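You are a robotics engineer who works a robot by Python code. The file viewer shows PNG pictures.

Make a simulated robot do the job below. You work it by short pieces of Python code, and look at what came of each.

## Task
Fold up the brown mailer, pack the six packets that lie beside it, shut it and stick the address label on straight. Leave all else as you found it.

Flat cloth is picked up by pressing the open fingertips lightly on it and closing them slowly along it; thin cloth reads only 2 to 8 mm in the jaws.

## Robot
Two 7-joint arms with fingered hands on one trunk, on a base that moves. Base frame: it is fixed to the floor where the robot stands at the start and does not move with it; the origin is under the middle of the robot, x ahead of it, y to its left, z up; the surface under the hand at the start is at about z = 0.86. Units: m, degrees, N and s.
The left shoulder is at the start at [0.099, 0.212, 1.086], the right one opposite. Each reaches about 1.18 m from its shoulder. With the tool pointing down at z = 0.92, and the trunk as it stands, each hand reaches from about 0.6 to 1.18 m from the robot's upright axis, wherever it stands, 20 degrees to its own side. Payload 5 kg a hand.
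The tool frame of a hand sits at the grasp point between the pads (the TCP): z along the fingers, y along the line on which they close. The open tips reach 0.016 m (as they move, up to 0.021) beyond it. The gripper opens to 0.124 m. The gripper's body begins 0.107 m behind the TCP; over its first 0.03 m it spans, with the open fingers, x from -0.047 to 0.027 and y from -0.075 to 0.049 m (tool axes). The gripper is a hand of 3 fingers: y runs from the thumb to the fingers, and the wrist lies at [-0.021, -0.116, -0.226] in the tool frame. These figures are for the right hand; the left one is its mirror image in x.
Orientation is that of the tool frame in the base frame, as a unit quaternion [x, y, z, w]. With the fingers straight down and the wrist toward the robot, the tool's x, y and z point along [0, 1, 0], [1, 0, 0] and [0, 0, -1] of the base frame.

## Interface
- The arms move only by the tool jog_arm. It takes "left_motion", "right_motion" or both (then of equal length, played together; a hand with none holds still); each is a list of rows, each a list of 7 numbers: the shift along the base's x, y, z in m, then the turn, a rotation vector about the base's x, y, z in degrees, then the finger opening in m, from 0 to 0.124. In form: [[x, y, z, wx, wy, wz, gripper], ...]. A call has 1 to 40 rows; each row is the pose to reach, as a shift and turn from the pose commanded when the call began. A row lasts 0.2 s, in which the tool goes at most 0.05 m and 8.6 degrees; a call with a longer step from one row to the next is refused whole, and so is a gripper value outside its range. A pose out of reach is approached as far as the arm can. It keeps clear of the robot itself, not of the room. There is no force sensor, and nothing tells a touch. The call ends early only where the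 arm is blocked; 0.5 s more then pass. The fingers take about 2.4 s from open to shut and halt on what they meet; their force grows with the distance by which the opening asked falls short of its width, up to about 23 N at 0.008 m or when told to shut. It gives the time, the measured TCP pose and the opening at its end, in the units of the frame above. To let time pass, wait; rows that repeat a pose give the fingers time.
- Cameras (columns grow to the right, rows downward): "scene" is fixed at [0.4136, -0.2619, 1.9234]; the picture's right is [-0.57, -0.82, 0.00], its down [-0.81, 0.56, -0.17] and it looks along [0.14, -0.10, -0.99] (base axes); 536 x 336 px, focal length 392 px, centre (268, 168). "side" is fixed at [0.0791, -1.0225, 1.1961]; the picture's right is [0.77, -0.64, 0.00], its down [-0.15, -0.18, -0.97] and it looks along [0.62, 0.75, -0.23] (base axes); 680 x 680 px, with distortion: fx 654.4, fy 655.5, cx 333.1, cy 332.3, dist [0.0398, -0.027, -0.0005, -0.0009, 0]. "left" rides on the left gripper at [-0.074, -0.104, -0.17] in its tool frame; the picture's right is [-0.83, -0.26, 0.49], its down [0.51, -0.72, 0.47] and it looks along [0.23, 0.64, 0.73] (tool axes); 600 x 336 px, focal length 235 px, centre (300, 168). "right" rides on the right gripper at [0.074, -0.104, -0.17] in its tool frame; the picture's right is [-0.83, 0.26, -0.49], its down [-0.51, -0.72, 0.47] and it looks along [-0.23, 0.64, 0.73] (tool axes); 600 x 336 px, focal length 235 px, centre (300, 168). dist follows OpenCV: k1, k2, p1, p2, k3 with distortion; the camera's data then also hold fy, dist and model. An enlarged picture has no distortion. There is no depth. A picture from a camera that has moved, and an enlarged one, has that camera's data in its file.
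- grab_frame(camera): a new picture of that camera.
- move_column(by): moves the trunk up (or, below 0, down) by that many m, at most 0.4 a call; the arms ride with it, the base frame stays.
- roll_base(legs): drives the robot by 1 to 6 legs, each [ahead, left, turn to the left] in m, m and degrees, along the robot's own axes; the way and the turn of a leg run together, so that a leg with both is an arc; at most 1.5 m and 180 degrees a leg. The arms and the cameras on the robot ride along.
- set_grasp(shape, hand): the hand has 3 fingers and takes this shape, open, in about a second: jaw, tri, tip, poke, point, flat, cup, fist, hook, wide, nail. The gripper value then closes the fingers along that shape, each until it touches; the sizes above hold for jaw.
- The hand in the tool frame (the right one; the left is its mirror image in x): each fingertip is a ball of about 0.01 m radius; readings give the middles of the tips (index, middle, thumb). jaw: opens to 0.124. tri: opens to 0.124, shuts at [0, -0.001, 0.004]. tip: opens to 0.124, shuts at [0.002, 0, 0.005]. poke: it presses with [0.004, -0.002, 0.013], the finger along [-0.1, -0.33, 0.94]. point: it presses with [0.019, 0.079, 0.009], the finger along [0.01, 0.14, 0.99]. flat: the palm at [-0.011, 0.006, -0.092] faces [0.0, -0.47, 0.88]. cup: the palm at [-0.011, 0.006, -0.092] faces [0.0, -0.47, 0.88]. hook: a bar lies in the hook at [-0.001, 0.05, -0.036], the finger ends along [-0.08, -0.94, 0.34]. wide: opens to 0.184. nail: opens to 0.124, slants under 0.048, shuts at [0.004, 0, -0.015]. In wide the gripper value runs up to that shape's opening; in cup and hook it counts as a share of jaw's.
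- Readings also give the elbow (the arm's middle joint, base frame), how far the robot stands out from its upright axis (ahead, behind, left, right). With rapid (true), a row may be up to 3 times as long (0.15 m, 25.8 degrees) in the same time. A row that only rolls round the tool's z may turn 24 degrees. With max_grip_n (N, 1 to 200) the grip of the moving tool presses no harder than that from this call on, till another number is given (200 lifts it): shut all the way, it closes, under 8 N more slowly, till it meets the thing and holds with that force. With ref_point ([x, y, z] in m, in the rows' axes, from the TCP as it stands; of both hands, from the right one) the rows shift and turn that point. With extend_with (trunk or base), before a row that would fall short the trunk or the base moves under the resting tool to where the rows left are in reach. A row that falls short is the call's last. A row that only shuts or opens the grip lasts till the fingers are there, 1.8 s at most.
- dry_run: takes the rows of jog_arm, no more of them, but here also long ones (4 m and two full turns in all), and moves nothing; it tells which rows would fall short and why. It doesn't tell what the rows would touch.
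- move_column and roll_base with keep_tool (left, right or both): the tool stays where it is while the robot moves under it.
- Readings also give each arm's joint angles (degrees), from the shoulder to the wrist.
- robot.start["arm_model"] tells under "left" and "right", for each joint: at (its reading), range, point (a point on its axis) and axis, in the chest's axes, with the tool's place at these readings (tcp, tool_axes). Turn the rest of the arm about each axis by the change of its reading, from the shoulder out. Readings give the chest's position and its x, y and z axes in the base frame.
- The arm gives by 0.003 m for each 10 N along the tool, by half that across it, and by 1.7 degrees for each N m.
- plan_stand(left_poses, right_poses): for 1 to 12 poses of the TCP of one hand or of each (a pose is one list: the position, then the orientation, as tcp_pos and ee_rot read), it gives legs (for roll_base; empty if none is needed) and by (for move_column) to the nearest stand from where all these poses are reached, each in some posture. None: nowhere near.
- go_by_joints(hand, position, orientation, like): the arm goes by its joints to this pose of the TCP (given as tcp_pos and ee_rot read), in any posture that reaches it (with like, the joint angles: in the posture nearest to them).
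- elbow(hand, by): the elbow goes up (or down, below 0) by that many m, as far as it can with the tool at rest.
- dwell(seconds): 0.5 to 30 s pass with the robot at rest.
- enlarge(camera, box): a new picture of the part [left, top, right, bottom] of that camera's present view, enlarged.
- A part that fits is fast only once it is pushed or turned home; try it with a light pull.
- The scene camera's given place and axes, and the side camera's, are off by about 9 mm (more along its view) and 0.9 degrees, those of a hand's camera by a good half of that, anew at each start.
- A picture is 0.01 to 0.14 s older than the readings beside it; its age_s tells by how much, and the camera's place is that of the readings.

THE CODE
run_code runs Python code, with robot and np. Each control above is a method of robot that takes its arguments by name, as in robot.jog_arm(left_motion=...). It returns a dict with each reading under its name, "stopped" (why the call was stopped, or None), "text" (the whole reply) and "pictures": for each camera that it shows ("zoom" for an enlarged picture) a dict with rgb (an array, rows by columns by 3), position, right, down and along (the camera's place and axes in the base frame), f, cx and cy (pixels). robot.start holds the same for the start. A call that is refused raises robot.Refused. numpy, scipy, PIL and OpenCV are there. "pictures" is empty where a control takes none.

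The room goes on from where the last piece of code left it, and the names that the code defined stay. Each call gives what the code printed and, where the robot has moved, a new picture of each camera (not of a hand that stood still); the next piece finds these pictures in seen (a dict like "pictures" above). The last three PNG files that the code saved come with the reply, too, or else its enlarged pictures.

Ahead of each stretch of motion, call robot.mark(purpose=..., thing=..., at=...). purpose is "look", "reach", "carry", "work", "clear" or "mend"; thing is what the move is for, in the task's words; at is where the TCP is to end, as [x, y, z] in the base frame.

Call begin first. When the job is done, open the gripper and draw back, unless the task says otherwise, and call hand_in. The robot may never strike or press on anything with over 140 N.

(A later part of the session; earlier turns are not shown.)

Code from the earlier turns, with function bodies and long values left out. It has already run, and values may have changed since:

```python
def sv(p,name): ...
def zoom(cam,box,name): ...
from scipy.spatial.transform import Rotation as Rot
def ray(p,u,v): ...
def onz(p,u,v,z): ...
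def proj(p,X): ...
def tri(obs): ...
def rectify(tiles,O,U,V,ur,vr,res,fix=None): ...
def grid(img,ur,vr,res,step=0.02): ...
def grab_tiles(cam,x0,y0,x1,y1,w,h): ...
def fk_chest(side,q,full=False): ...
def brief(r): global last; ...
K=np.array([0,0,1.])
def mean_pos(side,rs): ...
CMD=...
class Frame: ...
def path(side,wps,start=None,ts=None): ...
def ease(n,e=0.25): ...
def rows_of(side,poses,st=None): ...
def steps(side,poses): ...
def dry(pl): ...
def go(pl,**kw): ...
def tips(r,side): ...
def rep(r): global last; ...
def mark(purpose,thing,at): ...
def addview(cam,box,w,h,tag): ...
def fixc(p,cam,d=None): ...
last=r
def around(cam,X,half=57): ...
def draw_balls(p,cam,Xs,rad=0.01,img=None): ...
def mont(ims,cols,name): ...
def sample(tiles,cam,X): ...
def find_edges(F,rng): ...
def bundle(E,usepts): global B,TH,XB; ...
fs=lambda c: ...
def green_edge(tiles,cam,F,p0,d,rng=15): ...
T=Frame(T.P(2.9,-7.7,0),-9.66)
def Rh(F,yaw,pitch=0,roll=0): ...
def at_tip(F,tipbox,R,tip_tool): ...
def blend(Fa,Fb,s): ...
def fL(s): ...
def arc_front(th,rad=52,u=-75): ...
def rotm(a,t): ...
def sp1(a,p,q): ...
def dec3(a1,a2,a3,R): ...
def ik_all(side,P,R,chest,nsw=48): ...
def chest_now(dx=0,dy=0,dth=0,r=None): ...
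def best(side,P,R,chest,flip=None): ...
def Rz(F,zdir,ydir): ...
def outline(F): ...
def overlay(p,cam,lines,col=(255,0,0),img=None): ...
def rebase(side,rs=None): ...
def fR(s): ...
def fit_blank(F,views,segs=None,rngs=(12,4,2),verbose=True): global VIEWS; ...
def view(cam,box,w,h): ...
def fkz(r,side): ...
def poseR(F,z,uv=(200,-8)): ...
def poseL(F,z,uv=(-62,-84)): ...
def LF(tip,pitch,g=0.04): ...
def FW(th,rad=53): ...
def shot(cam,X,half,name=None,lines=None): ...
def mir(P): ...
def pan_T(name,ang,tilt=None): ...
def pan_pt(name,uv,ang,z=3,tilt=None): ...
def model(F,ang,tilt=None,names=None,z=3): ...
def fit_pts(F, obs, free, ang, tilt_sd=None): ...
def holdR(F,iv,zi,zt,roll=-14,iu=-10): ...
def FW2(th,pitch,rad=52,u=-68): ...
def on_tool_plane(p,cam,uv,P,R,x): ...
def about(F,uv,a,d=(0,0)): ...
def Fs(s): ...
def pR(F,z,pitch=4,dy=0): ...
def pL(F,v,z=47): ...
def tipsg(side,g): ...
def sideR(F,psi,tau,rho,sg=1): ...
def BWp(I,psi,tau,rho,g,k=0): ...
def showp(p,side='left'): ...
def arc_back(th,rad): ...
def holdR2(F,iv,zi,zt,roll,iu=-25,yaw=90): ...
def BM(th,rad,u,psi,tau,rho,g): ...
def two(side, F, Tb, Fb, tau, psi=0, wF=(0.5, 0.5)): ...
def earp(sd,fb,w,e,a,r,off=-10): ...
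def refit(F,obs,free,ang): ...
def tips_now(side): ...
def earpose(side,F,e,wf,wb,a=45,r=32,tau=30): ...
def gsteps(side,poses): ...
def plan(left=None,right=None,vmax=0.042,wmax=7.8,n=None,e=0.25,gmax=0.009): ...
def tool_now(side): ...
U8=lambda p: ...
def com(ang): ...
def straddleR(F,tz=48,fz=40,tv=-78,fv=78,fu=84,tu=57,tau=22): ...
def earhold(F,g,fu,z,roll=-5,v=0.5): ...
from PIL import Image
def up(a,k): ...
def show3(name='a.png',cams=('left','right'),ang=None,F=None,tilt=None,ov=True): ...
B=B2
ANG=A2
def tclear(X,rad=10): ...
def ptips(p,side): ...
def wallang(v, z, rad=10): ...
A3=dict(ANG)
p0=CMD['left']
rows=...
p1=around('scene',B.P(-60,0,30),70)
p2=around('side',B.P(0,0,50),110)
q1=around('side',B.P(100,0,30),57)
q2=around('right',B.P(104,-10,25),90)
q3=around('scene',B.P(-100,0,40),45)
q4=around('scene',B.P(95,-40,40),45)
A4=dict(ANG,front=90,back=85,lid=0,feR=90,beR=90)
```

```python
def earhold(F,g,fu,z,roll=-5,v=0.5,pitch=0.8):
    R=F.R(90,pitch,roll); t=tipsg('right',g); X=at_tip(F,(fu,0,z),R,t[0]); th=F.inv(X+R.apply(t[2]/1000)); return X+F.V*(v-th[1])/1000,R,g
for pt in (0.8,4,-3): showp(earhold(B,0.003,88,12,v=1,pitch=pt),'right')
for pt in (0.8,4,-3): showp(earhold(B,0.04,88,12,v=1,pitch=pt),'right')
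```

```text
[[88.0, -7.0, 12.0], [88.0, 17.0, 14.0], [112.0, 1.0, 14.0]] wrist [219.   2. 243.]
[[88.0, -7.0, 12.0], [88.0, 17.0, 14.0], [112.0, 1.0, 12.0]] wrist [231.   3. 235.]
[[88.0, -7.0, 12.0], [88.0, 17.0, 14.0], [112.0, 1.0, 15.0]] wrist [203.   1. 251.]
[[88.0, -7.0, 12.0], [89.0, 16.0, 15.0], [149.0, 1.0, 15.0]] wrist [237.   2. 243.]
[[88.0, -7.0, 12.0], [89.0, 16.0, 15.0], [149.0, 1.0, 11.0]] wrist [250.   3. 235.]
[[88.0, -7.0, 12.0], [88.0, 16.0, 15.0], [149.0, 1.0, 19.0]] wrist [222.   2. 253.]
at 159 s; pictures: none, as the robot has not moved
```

```python
WR=[earhold(B,0.045,84,11,v=1.5,pitch=-1),earhold(B,0.025,86,13,v=1,pitch=-3),earhold(B,0.003,88,13,v=1,pitch=-3)]
WR[-1]=(WR[-1][0],WR[-1][1],0.0)
p0=CMD['left']; pL_=(p0[0]+B.M@np.array([0,-0.0025,0]),p0[1],p0[2])
pl=plan(right=path('right',WR,ts=[2,6,10]),left=path('left',[pL_,pL_],ts=[2,10]),gmax=0.007,e=0)
for k in pl: pl[k]+=[pl[k][-1]]*2
mark('reach','right ears of the mailer',WR[-1][0]); r=go(pl); tool_now('right'); tool_now('left')
q1=around('side',B.P(100,0,30),57); q2=around('right',B.P(104,-10,25),90); q3=around('scene',B.P(-100,0,40),45); p2=around('side',B.P(0,0,50),110)
A4=dict(ANG,front=89,back=88,lid=0,feR=95,beR=95)
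mont([U8(q1),overlay(p2,'side',model(B,A4))],2,'a.png')
mont([U8(q2),overlay(q2,'right',model(B,A4)),U8(q3),overlay(q3,'scene',model(B,A4))],2,'b.png')
```

```text
t 162.2 stopped None
  left tcp [-89.2  -3.3  37.7] err [-0.8 -0.   2.1] [-0.4 -0.1  0. ] g 0.136 q [8.1, 13.0, -31.9, 120.0, -6.7, -35.8, 91.8]
     tips(box) [[-85.0, 74.8, 43.3], [-92.0, 74.5, 20.9], [-92.9, -82.7, 41.3]] tool [[-8.3, 77.9, -0.2], [15.1, 78.1, 1.6], [-0.4, -79.6, -2.7]]
  right tcp [99.2  0.7 20.3] err [ 0.  -0.   0.9] [0.3 0.4 0.5] g 0.0 q [-55.3, 142.1, 26.1, 89.7, -14.3, 44.6, 55.2]
     tips(box) [[101.6, -6.8, 17.4], [92.7, 16.3, 17.1], [107.9, 1.9, 18.8]] tool [[7.7, -2.2, 2.3], [-15.3, 6.6, 4.3], [-1.0, -8.6, 2.0]]
[[8.0, -3.0, 3.0], [-16.0, 5.0, 4.0], [-1.0, -10.0, 2.0]] 0.0 [[102.0, -7.0, 16.0], [95.0, 17.0, 17.0], [109.0, 2.0, 18.0]]
[[-8.0, 79.0, -0.0], [16.0, 78.0, 2.0], [0.0, -79.0, -2.0]] 0.138 [[-84.0, 75.0, 42.0], [-91.0, 74.0, 19.0], [-92.0, -82.0, 38.0]]
at 162 s; pictures: scene, right, left, side, a.png, b.png
```

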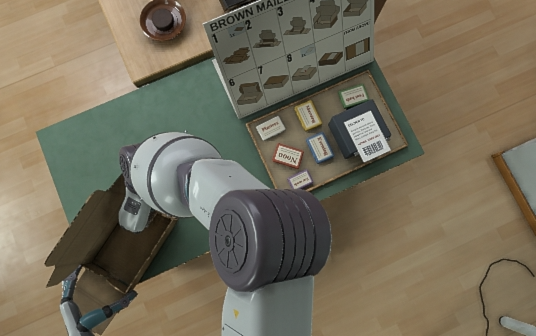

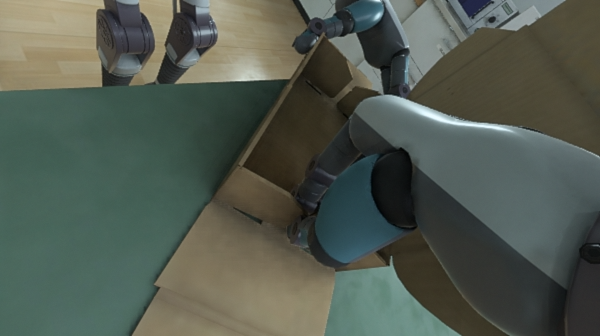

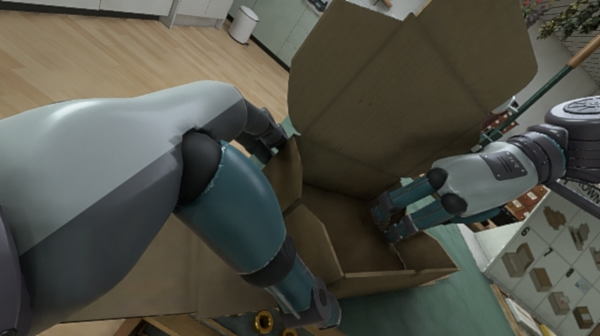

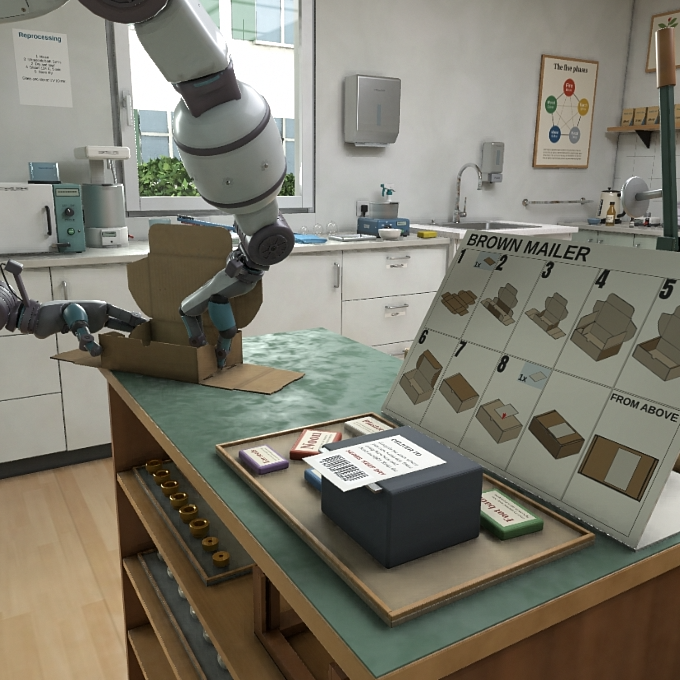

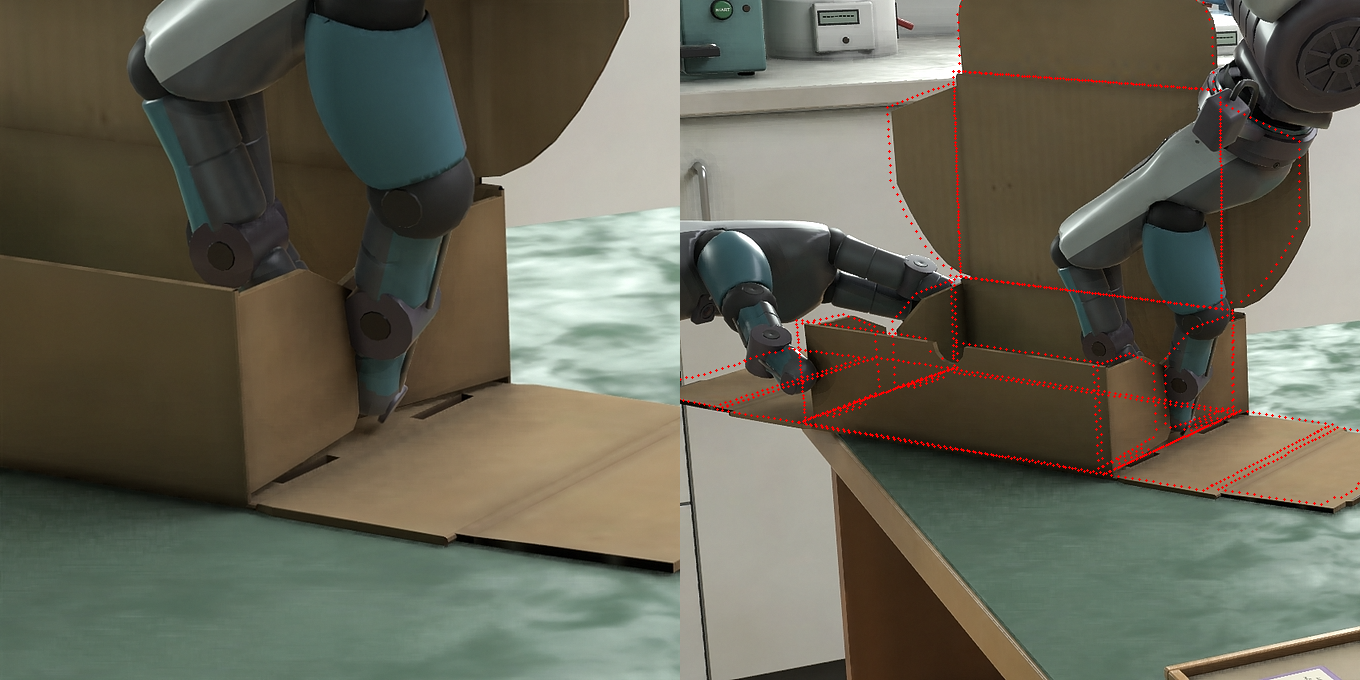

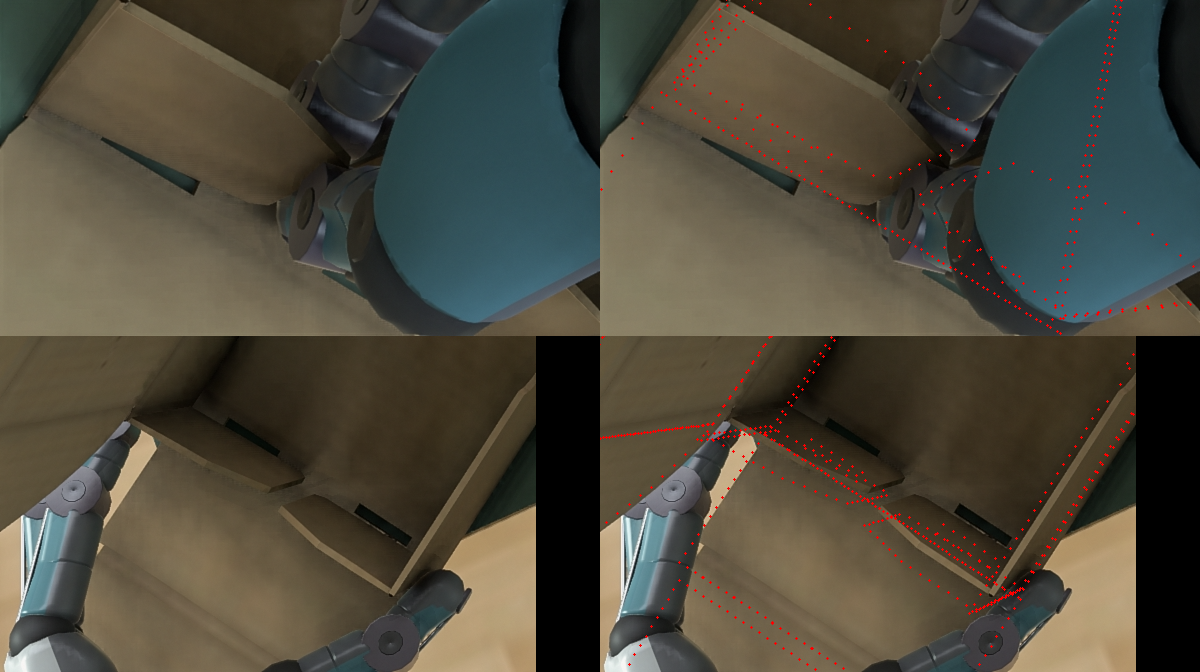

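```python
q5=around('left',B.P(100,0,25),60); q6=around('right',B.P(104,-5,25),55)
obs=[('scene',q3,'base',(-100.5,-21.5),3,(360,504-336)),('scene',q3,'base',(-100.5,-49),3,(412,539-336)),('scene',q3,'base',(-100.5,21.5),3,(279,450-336)),('scene',q3,'base',(-100.5,49),3,(228,417-336)),
('scene',q3,'front',(-106,-130.7),0,(396,596-336)),('scene',q3,'back',(-106,130.7),0,(131,417-336)),
('right',q2,'base',(105,-21.5),3,(193,195)),('right',q2,'base',(105,-49),3,(101,141)),
('side',q1,'front',(106,-130.7),0,(234,290)),('side',q1,'outR',(172.8,-68.3),3,(449,538)),('side',q1,'outR',(109.3,-68.3),3,(262,506)),
('side',q1,'feR',(168.7,-112.3),0,(352,290)),('side',q1,'feR',(144,-125.7),0,(307,269)),('right',q2,'feR',(168.7,-112.3),0,(340,163)),('right',q2,'feR',(168.7,-74),0,(277,200)),
('side',p2,'dustL',(-152.2,235.5),3,(893-680,107)),('side',p2,'dustL',(-98.3,254.5),3,(959-680,82)),
('scene',q3,'feL',(-168.7,-112.3),1.5,(281,510-336)),('scene',q3,'beL',(-168.7,-(-112.3)),1.5,(270,490-336))]
B2,A2=refit(B,obs,['front','back','lid','feR','feL','beL'],A4)
print(B2.inv(tips(last,'left')).round(1),B2.inv(tips(last,'right')).round(1))
Xs=tips_now('right')
mont([up(U8(q5),1.3),up(draw_balls(q5,'left',Xs,img=overlay(q5,'left',model(B2,A2,names=['feR','beR']))),1.3),up(U8(q6),1.3),up(draw_balls(q6,'right',Xs,img=overlay(q6,'right',model(B2,A2,names=['feR','beR']))),1.3)],2,'a.png')
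Image.fromarray(up(draw_balls(q1,'side',Xs,img=overlay(q1,'side',model(B2,A2))),1.4)).save('b.png')
```

```text
{'front': 87.5, 'back': 92.7, 'lid': -3.2, 'feR': 98.6, 'feL': 89.2, 'beL': 91.5} tilt [11.5 -2.4  0.   0.   0.  -0.7] res [ 0.1 -0.3 -0.2 -0.8  0.6  0.2  0.7 -0.1 -0.2  0.7 -2.3  0.7  0.2  1.9  0.5  1.6 -0.6  0.8 -0.5  0.1 -1.5 -0.1 -1.6  0.1 -0.7  0.4  2.2  0.8 -2.   1.1  0.4
  1.8  0.2  1.9 -0.2 -0.1  1.2  0.8]
at T [145.7 105.5   0. ] 34.17
[[ -97.4   76.    43.3]
 [-104.5   75.6   20.9]
 [-103.4  -81.6   41.3]] [[90.1 -3.3 17.4]
 [80.9 19.7 17.1]
 [96.3  5.5 18.8]]
at 162 s; pictures: scene, side, a.png, b.png
```

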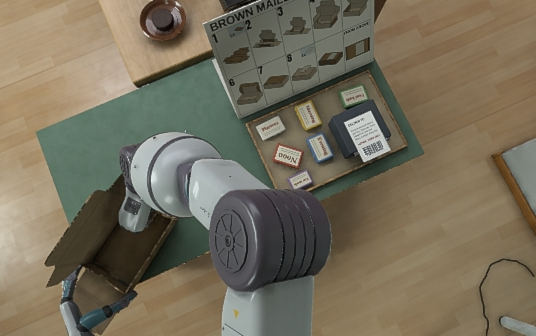

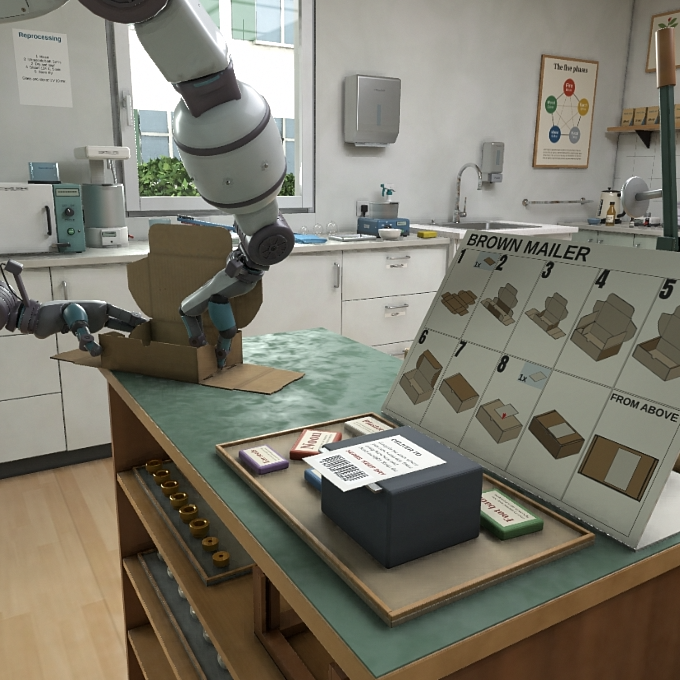

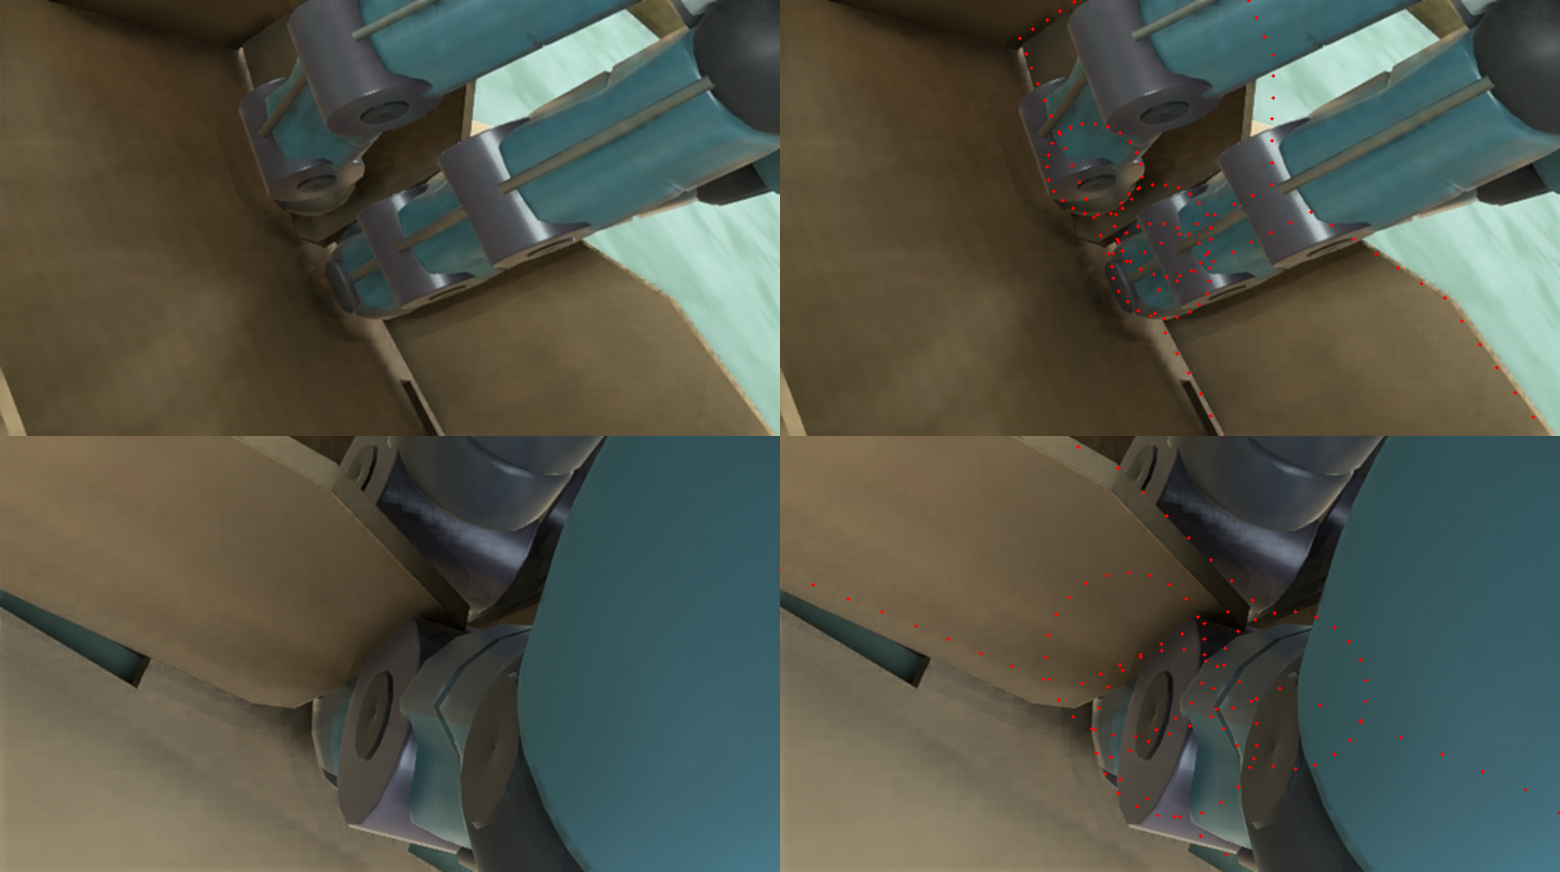

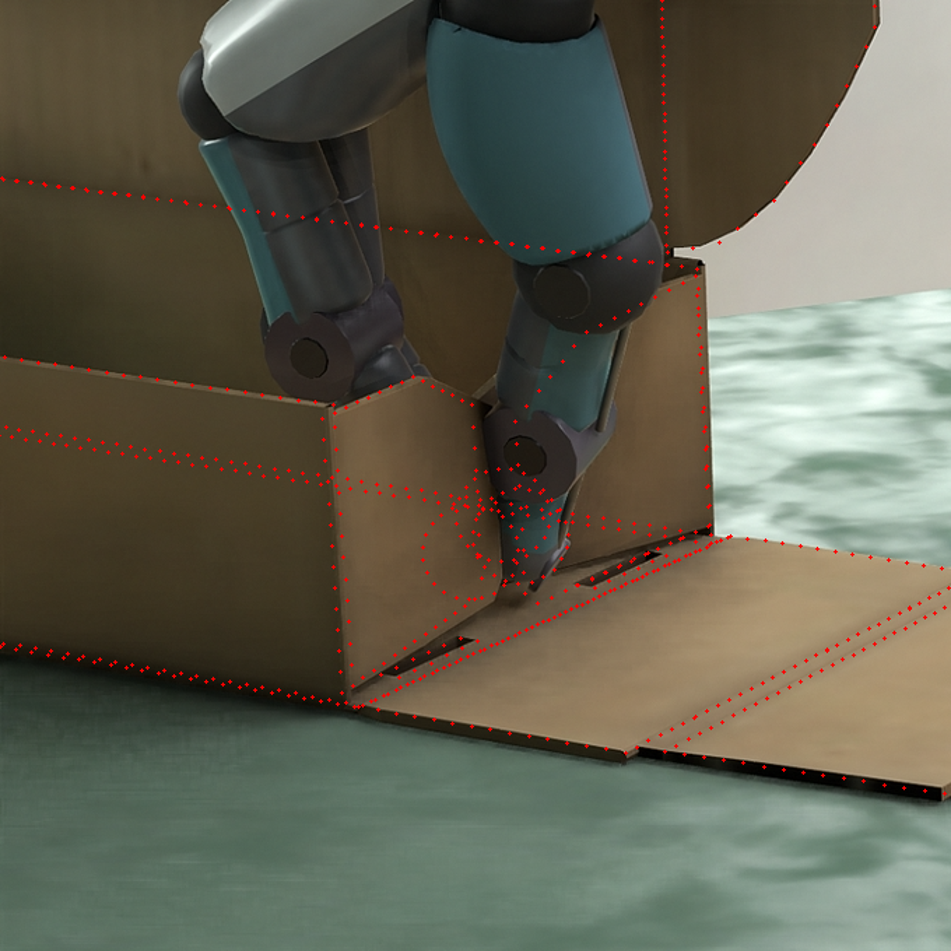

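```python
B=B2; ANG=A2; ANG['beR']=105
showp(CMD['right'],'right')
WR=[earhold(B,0.012,84,17.5,v=5,pitch=-2),earhold(B,0.022,81,18,v=4,pitch=-1),earhold(B,0.022,81,18,v=-0.3,pitch=-1)]
for w in WR: showp(w,'right')
pl=plan(right=path('right',WR,ts=[1.5,3.5,6]),n=6,gmax=0.009,e=0)
mark('mend','right ears of the mailer',WR[-1][0]); r=go(pl); tool_now('right'); tool_now('left')
def look4():
    global q1,q2,q3,p2,q5
    q1=around('side',B.P(100,0,30),57); q2=around('right',B.P(104,-10,25),90); q3=around('scene',B.P(-100,0,40),45); p2=around('side',B.P(0,0,50),110); q5=around('left',B.P(100,0,25),60)
def show4(F,a):
    Xs=tips_now('right')
    mont([draw_balls(q1,'side',Xs,img=overlay(q1,'side',model(F,a))),overlay(p2,'side',model(F,a))],2,'a.png')
    mont([U8(q2),overlay(q2,'right',model(F,a)),U8(q3),overlay(q3,'scene',model(F,a)),U8(q5),overlay(q5,'left',model(F,a,names=['feR','beR']))],2,'b.png')
look4(); show4(B,dict(ANG,beR=98,back=88,lid=0))
```

```text
[[78.0, -3.0, 13.0], [78.0, 21.0, 15.0], [99.0, 5.0, 16.0]] wrist [192.   6. 252.]
[[84.0, -3.0, 17.0], [84.0, 21.0, 20.0], [117.0, 5.0, 21.0]] wrist [208.   6. 255.]
[[81.0, -4.0, 18.0], [82.0, 19.0, 21.0], [124.0, 4.0, 22.0]] wrist [214.   5. 253.]
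[[81.0, -8.0, 18.0], [82.0, 15.0, 21.0], [124.0, -0.0, 22.0]] wrist [214.   1. 253.]
t 164.1 stopped None
  left tcp [-100.5   -2.1   37.3] err [-0.6 -0.   1.7] [-0.3 -0.1  0.1] g 0.1377 q [8.1, 13.0, -31.9, 120.0, -6.8, -35.8, 91.8]
     tips(box) [[-96.5, 77.0, 43.4], [-105.7, 76.4, 20.1], [-102.6, -82.3, 40.7]] tool [[-9.0, 78.9, 0.4], [16.1, 78.9, 0.6], [-0.5, -80.3, -2.2]]
  right tcp [102.   -0.6  25.4] err [ 0.1 -0.1  0.9] [ 0.1  0.2 -0.1] g 0.0231 q [-55.6, 140.3, 26.5, 88.2, -13.3, 47.3, 54.2]
     tips(box) [[82.2, -9.5, 19.4], [81.3, 15.3, 20.8], [124.6, 0.1, 22.5]] tool [[9.4, 19.8, 4.9], [-15.4, 20.8, 5.7], [-0.5, -22.6, 3.3]]
[[9.0, 19.0, 5.0], [-15.0, 20.0, 5.0], [0.0, -23.0, 3.0]] 0.022 [[83.0, -9.0, 19.0], [82.0, 15.0, 21.0], [125.0, -0.0, 22.0]]
[[-8.0, 79.0, 0.0], [17.0, 80.0, 1.0], [1.0, -80.0, -3.0]] 0.138 [[-96.0, 78.0, 42.0], [-105.0, 77.0, 18.0], [-103.0, -82.0, 38.0]]
at 164 s; pictures: scene, right, side, a.png, b.png
```

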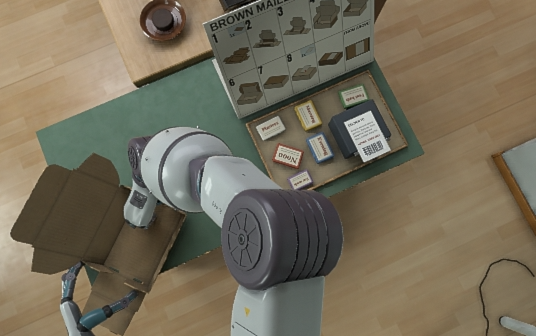

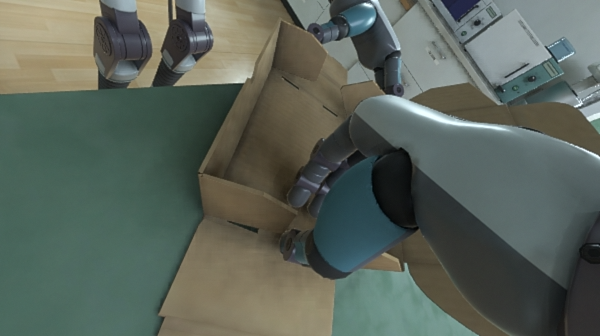

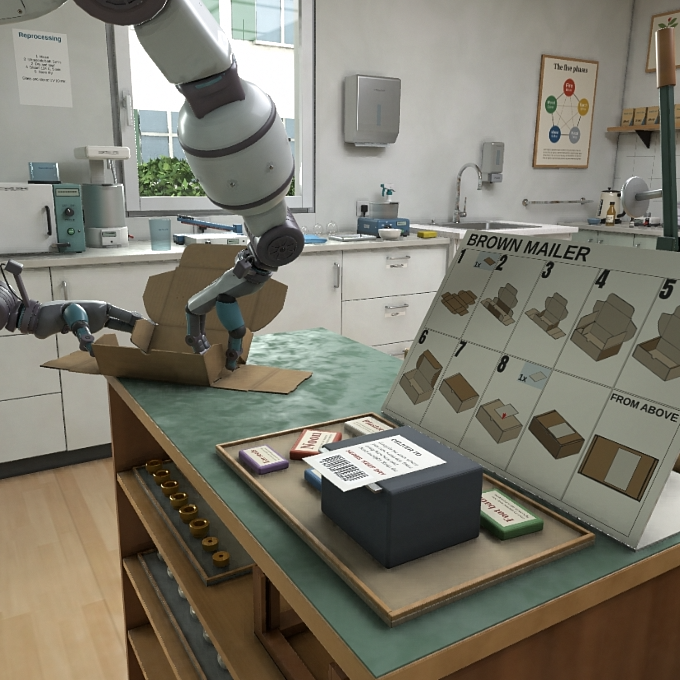

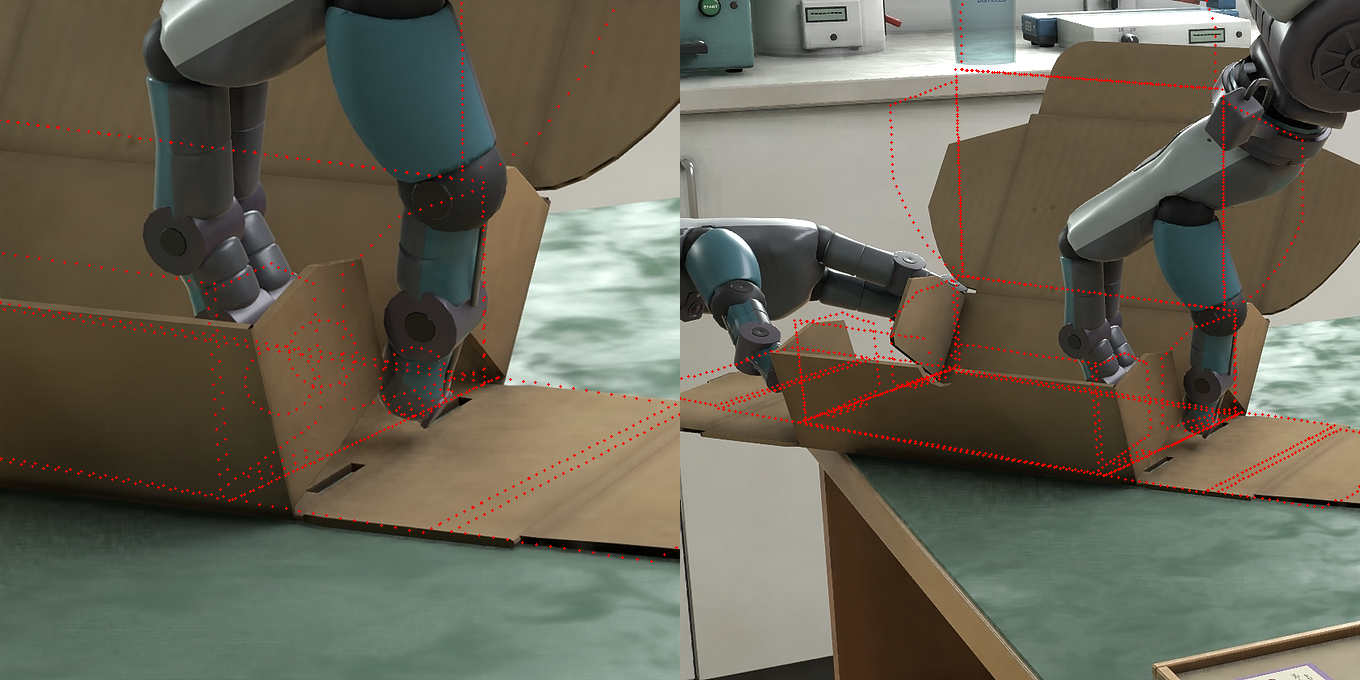

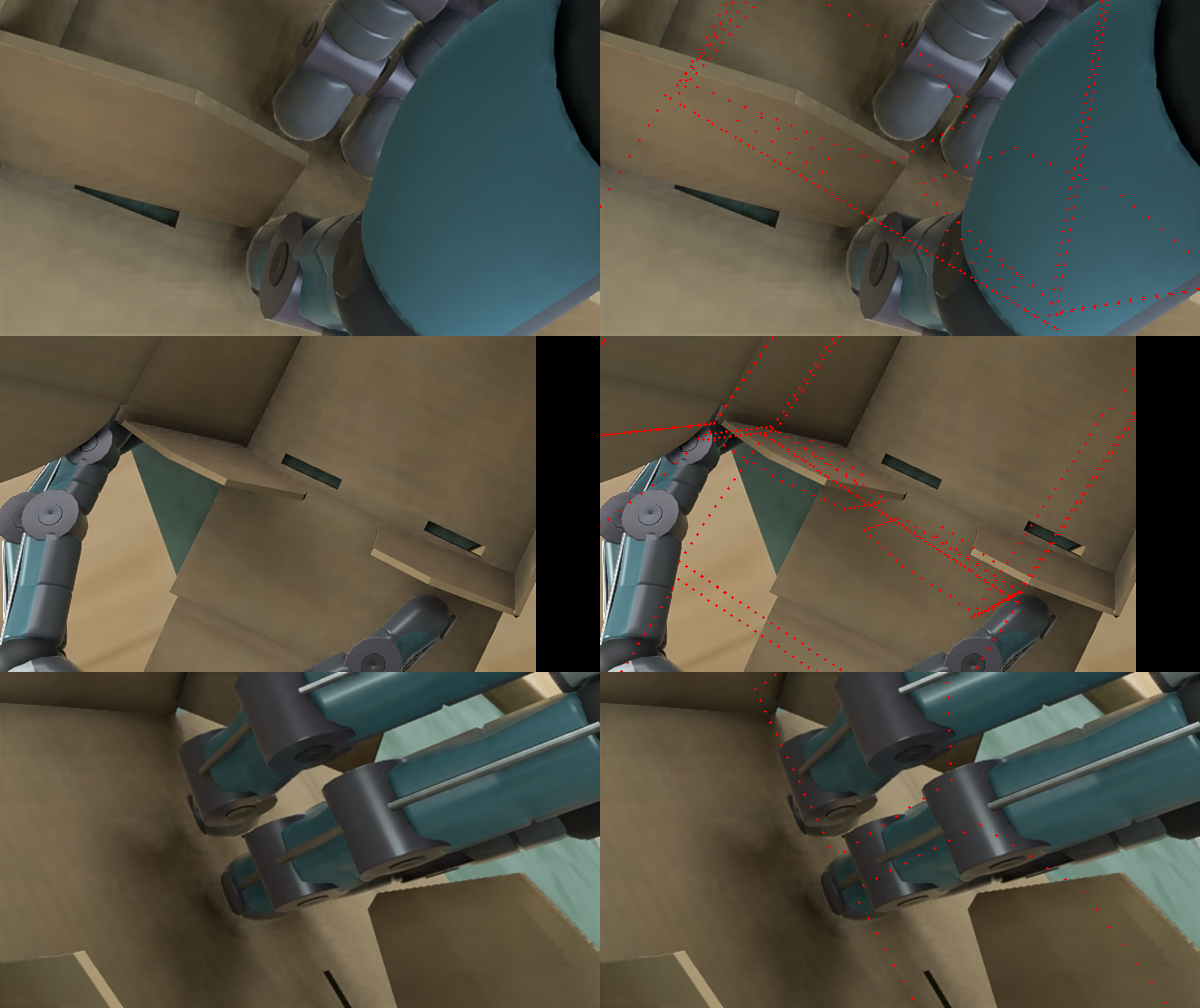

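```python
obs=[('scene',q3,'base',(-100.5,-21.5),3,(430,521-336)),('scene',q3,'base',(-100.5,-49),3,(486,546-336)),('scene',q3,'base',(-100.5,21.5),3,(341,480-336)),('scene',q3,'base',(-100.5,49),3,(286,454-336)),
('scene',q3,'front',(-106,-130.7),0,(517,614-336)),('scene',q3,'back',(-106,130.7),3,(123,420-336)),
('right',q2,'base',(105,-21.5),3,(176,227)),('right',q2,'base',(105,-49),3,(74,188)),
('side',q1,'front',(106,-130.7),0,(249,327)),('side',q1,'outR',(172.8,-68.3),3,(512,541)),('side',q1,'outR',(109.3,-68.3),3,(304,515)),
('side',q1,'feR',(168.7,-112.3),0,(362,260)),('side',q1,'feR',(144,-125.7),0,(316,267)),('right',q2,'feR',(168.7,-112.3),0,(303,164)),
('side',p2,'dustL',(-152.2,235.5),3,(946-680,146)),('side',p2,'dustL',(-98.3,254.5),3,(1028-680,122)),('side',q1,'back',(106,130.7),0,(550,199)),
('scene',q3,'feL',(-168.7,-112.3),1.5,(373,550-336)),('scene',q3,'beL',(-168.7,74),1.5,(305,496-336))]
B2,A2=refit(B,obs,['front','back','lid','feR','feL','beL'],dict(ANG,front=73,back=50,lid=0))
print(B2.inv(tips(last,'left')).round(1),B2.inv(tips(last,'right')).round(1),B2.inv(T.P(0,0,0)).round(1))
q7=around('right',B2.P(100,40,45),150); q8=around('left',B2.P(90,20,35),90)
A2['beR']=105
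Xs=tips_now('right')
mont([draw_balls(q1,'side',Xs,img=overlay(q1,'side',model(B2,A2))),overlay(p2,'side',model(B2,A2))],2,'a.png')
mont([overlay(q2,'right',model(B2,A2)),overlay(q3,'scene',model(B2,A2)),U8(q7),overlay(q7,'right',model(B2,A2,names=['feR','beR'])),U8(q8),overlay(q8,'left',model(B2,A2,names=['feR','beR']))],2,'b.png')
```

```text
{'front': 72.6, 'back': 54.2, 'lid': -0.5, 'feR': 92.5, 'feL': 89.8, 'beL': 92.3} tilt [ 18.6 -18.8   0.   -0.   -0.    7.3] res [ 0.1  0.2 -0.1  0.9  1.1  0.   1.  -0.1  0.6  1.7 -1.   0.7  0.4  0.9  1.1  0.7 -0.   0.6 -0.3  0.4 -0.7  0.7 -0.5  1.   0.3  0.5  2.1  0.6  1.8 -2.1  0.2
 -0.1  0.4  1.2  0.1  0.   0.8  0.4]
at T [171.7 100.4   0. ] 41.48
[[-102.   109.7   43.4]
 [-111.1  110.3   20.1]
 [-128.3  -47.5   40.7]] [[ 64.3   1.2  19.4]
 [ 66.5  25.9  20.8]
 [107.5   5.3  22.5]] [-195.1   38.5    0. ]
at 164 s; pictures: scene, side, a.png, b.png
```

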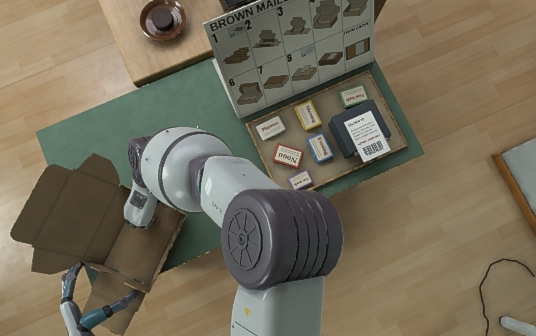

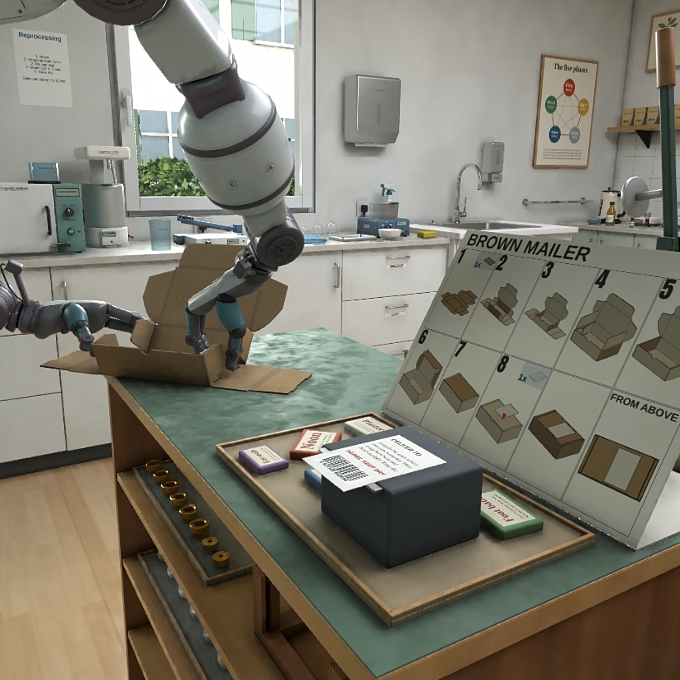

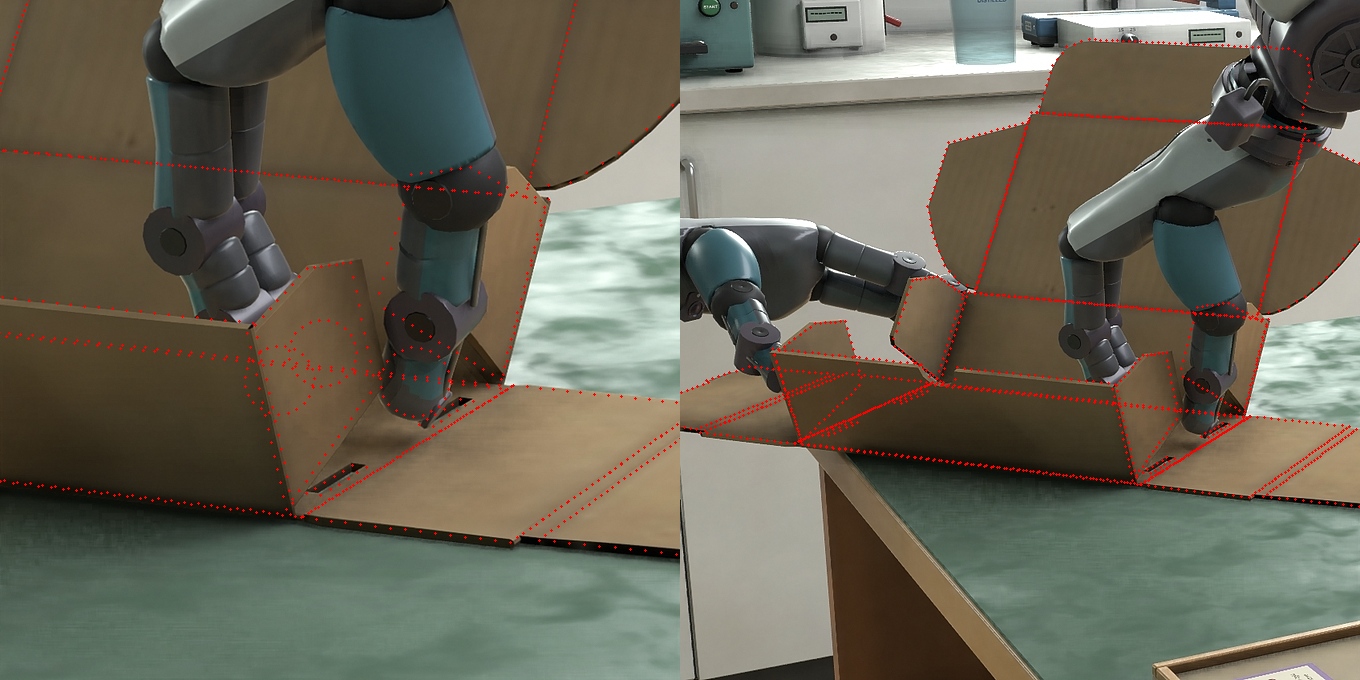

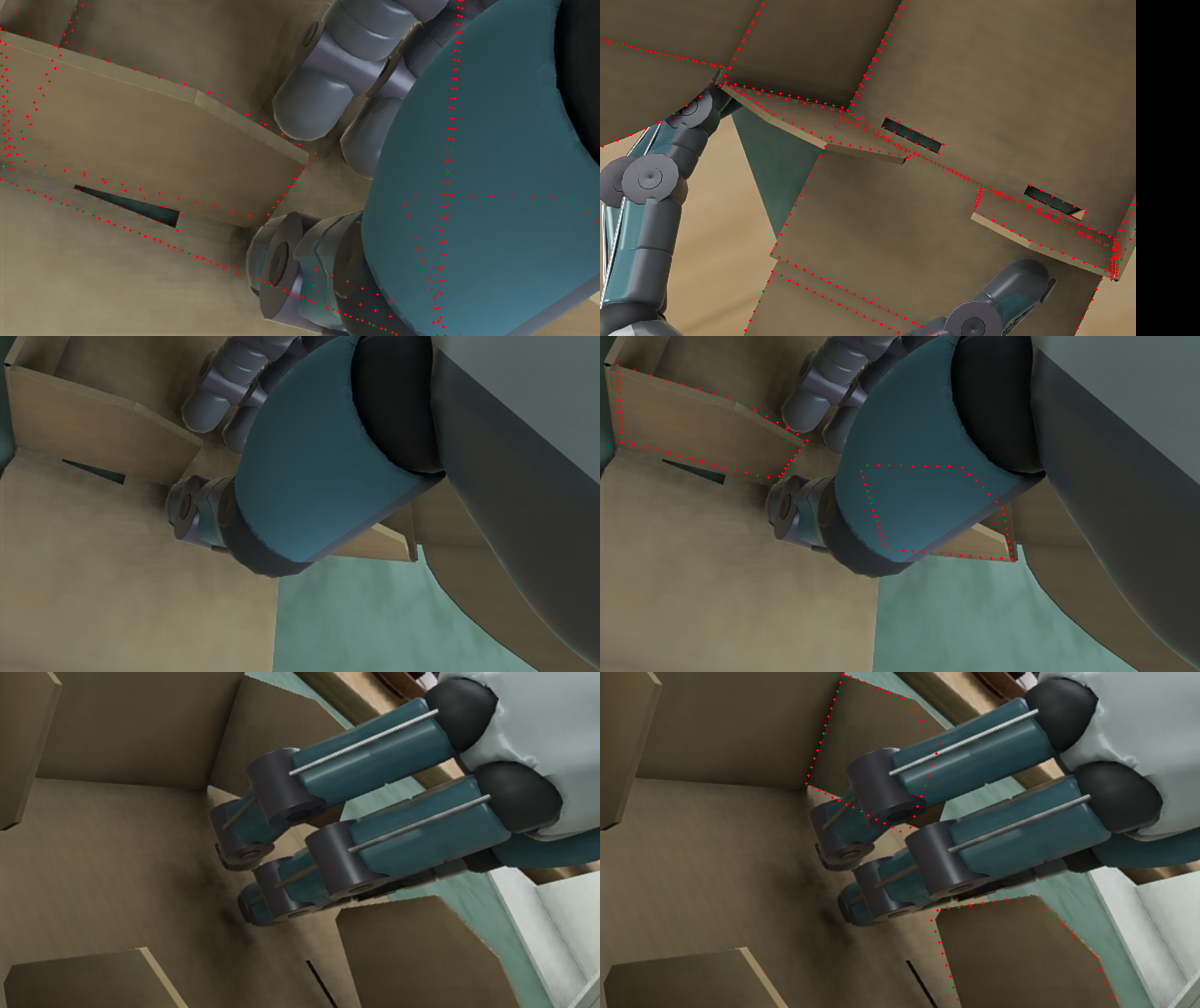

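```python
B=B2; ANG=dict(A2,beR=96,lid=0)
print(B.o,B.ang,B.U,B.V)
am=robot.start['arm_model']['left']; print([ (j['range']) for j in am['joints']] if 'joints' in am else am)
def Rphi(F,phi,side='left',lean=0,yaw=0):
    s=1 if side=='left' else -1; a=np.radians(phi)
    R=Rz(F,(s*np.sin(a),0,-np.cos(a)),(s*np.cos(a),0,np.sin(a)))
    return Rot.from_rotvec(np.radians(yaw)*K)*Rot.from_rotvec(np.radians(lean)*F.U)*R
ch=chest_now()
for phi,u,z in ((90,-225,-70),(70,-212,-78),(60,-205,-80),(70,-190,20),(70,-135,75),(50,-110,72),(25,-95,60),(0,-104,35),(-10,-104,35)):
    print(phi,u,z,best('left',B.P(u,-5,z),Rphi(B,phi),ch,False))
```

```text
[0.587  0.0144 0.8583] 31.820255354796885 [ 0.5273 -0.8497  0.    ] [0.8497 0.5273 0.    ]
{'at': [119.82, 14.78, -45.75, 93.76, 45.28, -115.17, 51.46], 'range': [[-66.0, 170.0], [-23.0, 147.0], [-147.0, 147.0], [2.0, 144.0], [-164.0, 164.0], [-115.0, 115.0], [-172.0, 172.0]], 'point': [[0.02, 0.1279, 0.0], [0.02, 0.2117, 0.0], [0.1404, 0.2483, 0.069], [0.4145, 0.3089, 0.255], [0.4098, 0.2164, 0.3676], [0.3368, 0.0038, 0.5668], [0.3894, 0.0038, 0.5508]], 'axis': [[0.0, -1.0, 0.0], [-0.4973, 0.0, 0.8676], [-0.8389, -0.2551, -0.4808], [0.5106, -0.6747, -0.5329], [0.2431, 0.7078, -0.6632], [-0.2267, -0.6233, -0.7484], [-0.957, -0.0003, 0.2901]], 'slides': [False, False, False, False, False, False, False], 'tcp': [0.5633, -0.0175, 0.4529], 'tool_axes': [[-0.0004, 1.0, -0.0002], [0.8076, 0.0004, 0.5897], [0.5897, 0.0, -0.8076]]}
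90 -225 -70  7 [71, 24, -140, 82, -105, -102, 158] el [0.39, 0.62, 1.06]
70 -212 -78 31 [62, 40, -116, 95, 66, 63, -22] el [0.31, 0.73, 1.06]
60 -205 -80 42 [54, 45, -100, 102, 64, 43, -23] el [0.25, 0.76, 1.05]
70 -190 20 35 [53, 47, -94, 109, 61, 45, -22] el [0.25, 0.77, 1.06]
70 -135 75 32 [62, 44, -98, 112, 75, 43, -30] el [0.3, 0.75, 1.08]
50 -110 72 25 [54, 43, -80, 119, -51, -17, 98] el [0.27, 0.74, 1.05]
25 -95 60 23 [64, 37, -80, 121, 20, -37, 38] el [0.34, 0.7, 1.08]
0 -104 35 28 [64, 28, -72, 116, 42, -67, 22] el [0.37, 0.63, 1.05]
-10 -104 35 33 [66, 23, -72, 111, 47, -77, 21] el [0.39, 0.6, 1.06]
at 164 s; pictures: none, as the robot has not moved
```

```python
WR=[earhold(B,0.018,78,20,v=4,pitch=-2),earhold(B,0.010,87,19,v=0.3,pitch=-2),earhold(B,0.010,87,9.5,v=0.3,pitch=-2)]
plR=plan(right=path('right',WR,ts=[2,4,6]),n=6,e=0)
for p in plR['right']: showp(p,'right')
dry(plR)
W=[two('left',B,(-138,-78,37),(-107,108,28),25),
   two('left',B,(-128,-95,33),(-106,106,25),26),
   two('left',B,(-102,-97,32),(-99,103,25),26),
   two('left',B,(-94,-91,37),(-92,91,28),24),
   two('left',B,(-91,-83,39),(-86,76,31),22)]
W[-1]=(W[-1][0],W[-1][1],0.138)
plL=plan(left=path('left',W,ts=[5,9,13,18,23]),gmax=0.0075,e=0.1)
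for p in plL['left']:
    t=ptips(p,'left'); b=B.inv(t); print(b.round(0).tolist(),round(p[2],3),'table',tclear(t).round(1),'back',round(wallang(*b[0,1:]),1),'front',round(wallang(*b[2,1:]),1))
print(B.inv(W[-1][0])); dry(plL);
```

```text
[[72.0, -1.0, 19.0], [74.0, 22.0, 22.0], [113.0, 5.0, 24.0]] wrist [202.  -0. 256.]
[[78.0, -4.0, 20.0], [78.0, 19.0, 23.0], [117.0, 4.0, 24.0]] wrist [205.   5. 258.]
[[83.0, -6.0, 20.0], [84.0, 17.0, 22.0], [118.0, 2.0, 24.0]] wrist [208.   2. 257.]
[[87.0, -8.0, 19.0], [87.0, 16.0, 21.0], [118.0, 0.0, 23.0]] wrist [210.   1. 256.]
[[87.0, -8.0, 16.0], [87.0, 16.0, 18.0], [118.0, 0.0, 19.0]] wrist [210.   1. 253.]
[[87.0, -8.0, 9.0], [87.0, 16.0, 12.0], [118.0, 0.0, 13.0]] wrist [210.   1. 247.]
6 rows: every row is in reach
right fingertips at the last pose, as now bent (base frame): [[0.624, -0.061, 0.868], [0.643, -0.047, 0.87], [0.653, -0.092, 0.872]]
[[-101.0, 108.0, 41.0], [-111.0, 109.0, 18.0], [-129.0, -52.0, 38.0]] 0.142 table [31.   8.5 34.6] back 55.8 front 129.8
[[-101.0, 107.0, 40.0], [-111.0, 109.0, 18.0], [-132.0, -59.0, 37.0]] 0.149 table [30.3  8.  38.8] back 56.2 front 120.3
[[-101.0, 106.0, 40.0], [-112.0, 109.0, 18.0], [-134.0, -67.0, 37.0]] 0.156 table [29.7  7.6 43.5] back 56.2 front 109.1
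[[-101.0, 106.0, 39.0], [-112.0, 109.0, 17.0], [-136.0, -74.0, 37.0]] 0.164 table [29.2  7.2 48.5] back 55.8 front 97.8
[[-102.0, 107.0, 39.0], [-113.0, 109.0, 17.0], [-138.0, -80.0, 37.0]] 0.17 table [28.7  6.7 52.5] back 55.5 front 87.6
[[-102.0, 105.0, 37.0], [-113.0, 107.0, 15.0], [-135.0, -86.0, 35.0]] 0.175 table [27.1  5.1 53.9] back 55.7 front 77.6
[[-101.0, 104.0, 36.0], [-112.0, 106.0, 14.0], [-131.0, -92.0, 33.0]] 0.179 table [25.8  3.8 54.5] back 55.6 front 68.8
[[-101.0, 105.0, 36.0], [-111.0, 106.0, 14.0], [-128.0, -95.0, 33.0]] 0.183 table [26.1  3.9 54.4] back 54.8 front 64.1
[[-98.0, 105.0, 36.0], [-108.0, 105.0, 14.0], [-119.0, -96.0, 33.0]] 0.183 table [26.1  3.9 49.9] back 55.5 front 62.9
[[-94.0, 104.0, 36.0], [-105.0, 104.0, 14.0], [-110.0, -96.0, 32.0]] 0.182 table [26.   3.9 45. ] back 56.2 front 62.0
[[-93.0, 103.0, 36.0], [-104.0, 103.0, 14.0], [-103.0, -97.0, 32.0]] 0.181 table [26.   4.  41.6] back 57.1 front 61.3
[[-92.0, 101.0, 35.0], [-103.0, 101.0, 13.0], [-100.0, -96.0, 32.0]] 0.177 table [25.5  3.4 39.5] back 59.2 front 62.4
[[-90.0, 98.0, 36.0], [-101.0, 98.0, 14.0], [-98.0, -94.0, 33.0]] 0.173 table [26.1  4.1 38.4] back 62.8 front 65.0
[[-89.0, 95.0, 37.0], [-99.0, 95.0, 15.0], [-96.0, -93.0, 35.0]] 0.168 table [27.4  5.5 38.1] back 67.1 front 67.9
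[[-87.0, 92.0, 39.0], [-98.0, 92.0, 17.0], [-95.0, -92.0, 37.0]] 0.163 table [28.7  6.7 37.9] back 71.4 front 70.7
[[-85.0, 88.0, 39.0], [-96.0, 89.0, 17.0], [-93.0, -90.0, 37.0]] 0.158 table [29.5  7.4 37. ] back 76.2 front 73.5
[[-83.0, 85.0, 40.0], [-94.0, 85.0, 18.0], [-92.0, -88.0, 38.0]] 0.152 table [30.3  8.1 36.1] back 81.4 front 76.5
[[-82.0, 81.0, 41.0], [-92.0, 82.0, 19.0], [-91.0, -86.0, 38.0]] 0.146 table [31.1  8.7 35.4] back 86.7 front 79.5
[[-81.0, 77.0, 42.0], [-91.0, 78.0, 19.0], [-91.0, -84.0, 39.0]] 0.141 table [31.9  9.3 34.8] back 91.8 front 82.4
[[-81.0, 75.0, 42.0], [-90.0, 76.0, 20.0], [-91.0, -82.0, 39.0]] 0.138 table [32.3  9.5 34.4] back 94.5 front 84.0
[-87.4575  -2.3642  36.5714]
20 rows: every row is in reach
left fingertips at the last pose, as now bent (base frame): [[0.609, 0.125, 0.901], [0.604, 0.132, 0.877], [0.469, 0.049, 0.898]]
at 164 s; pictures: scene, side
```

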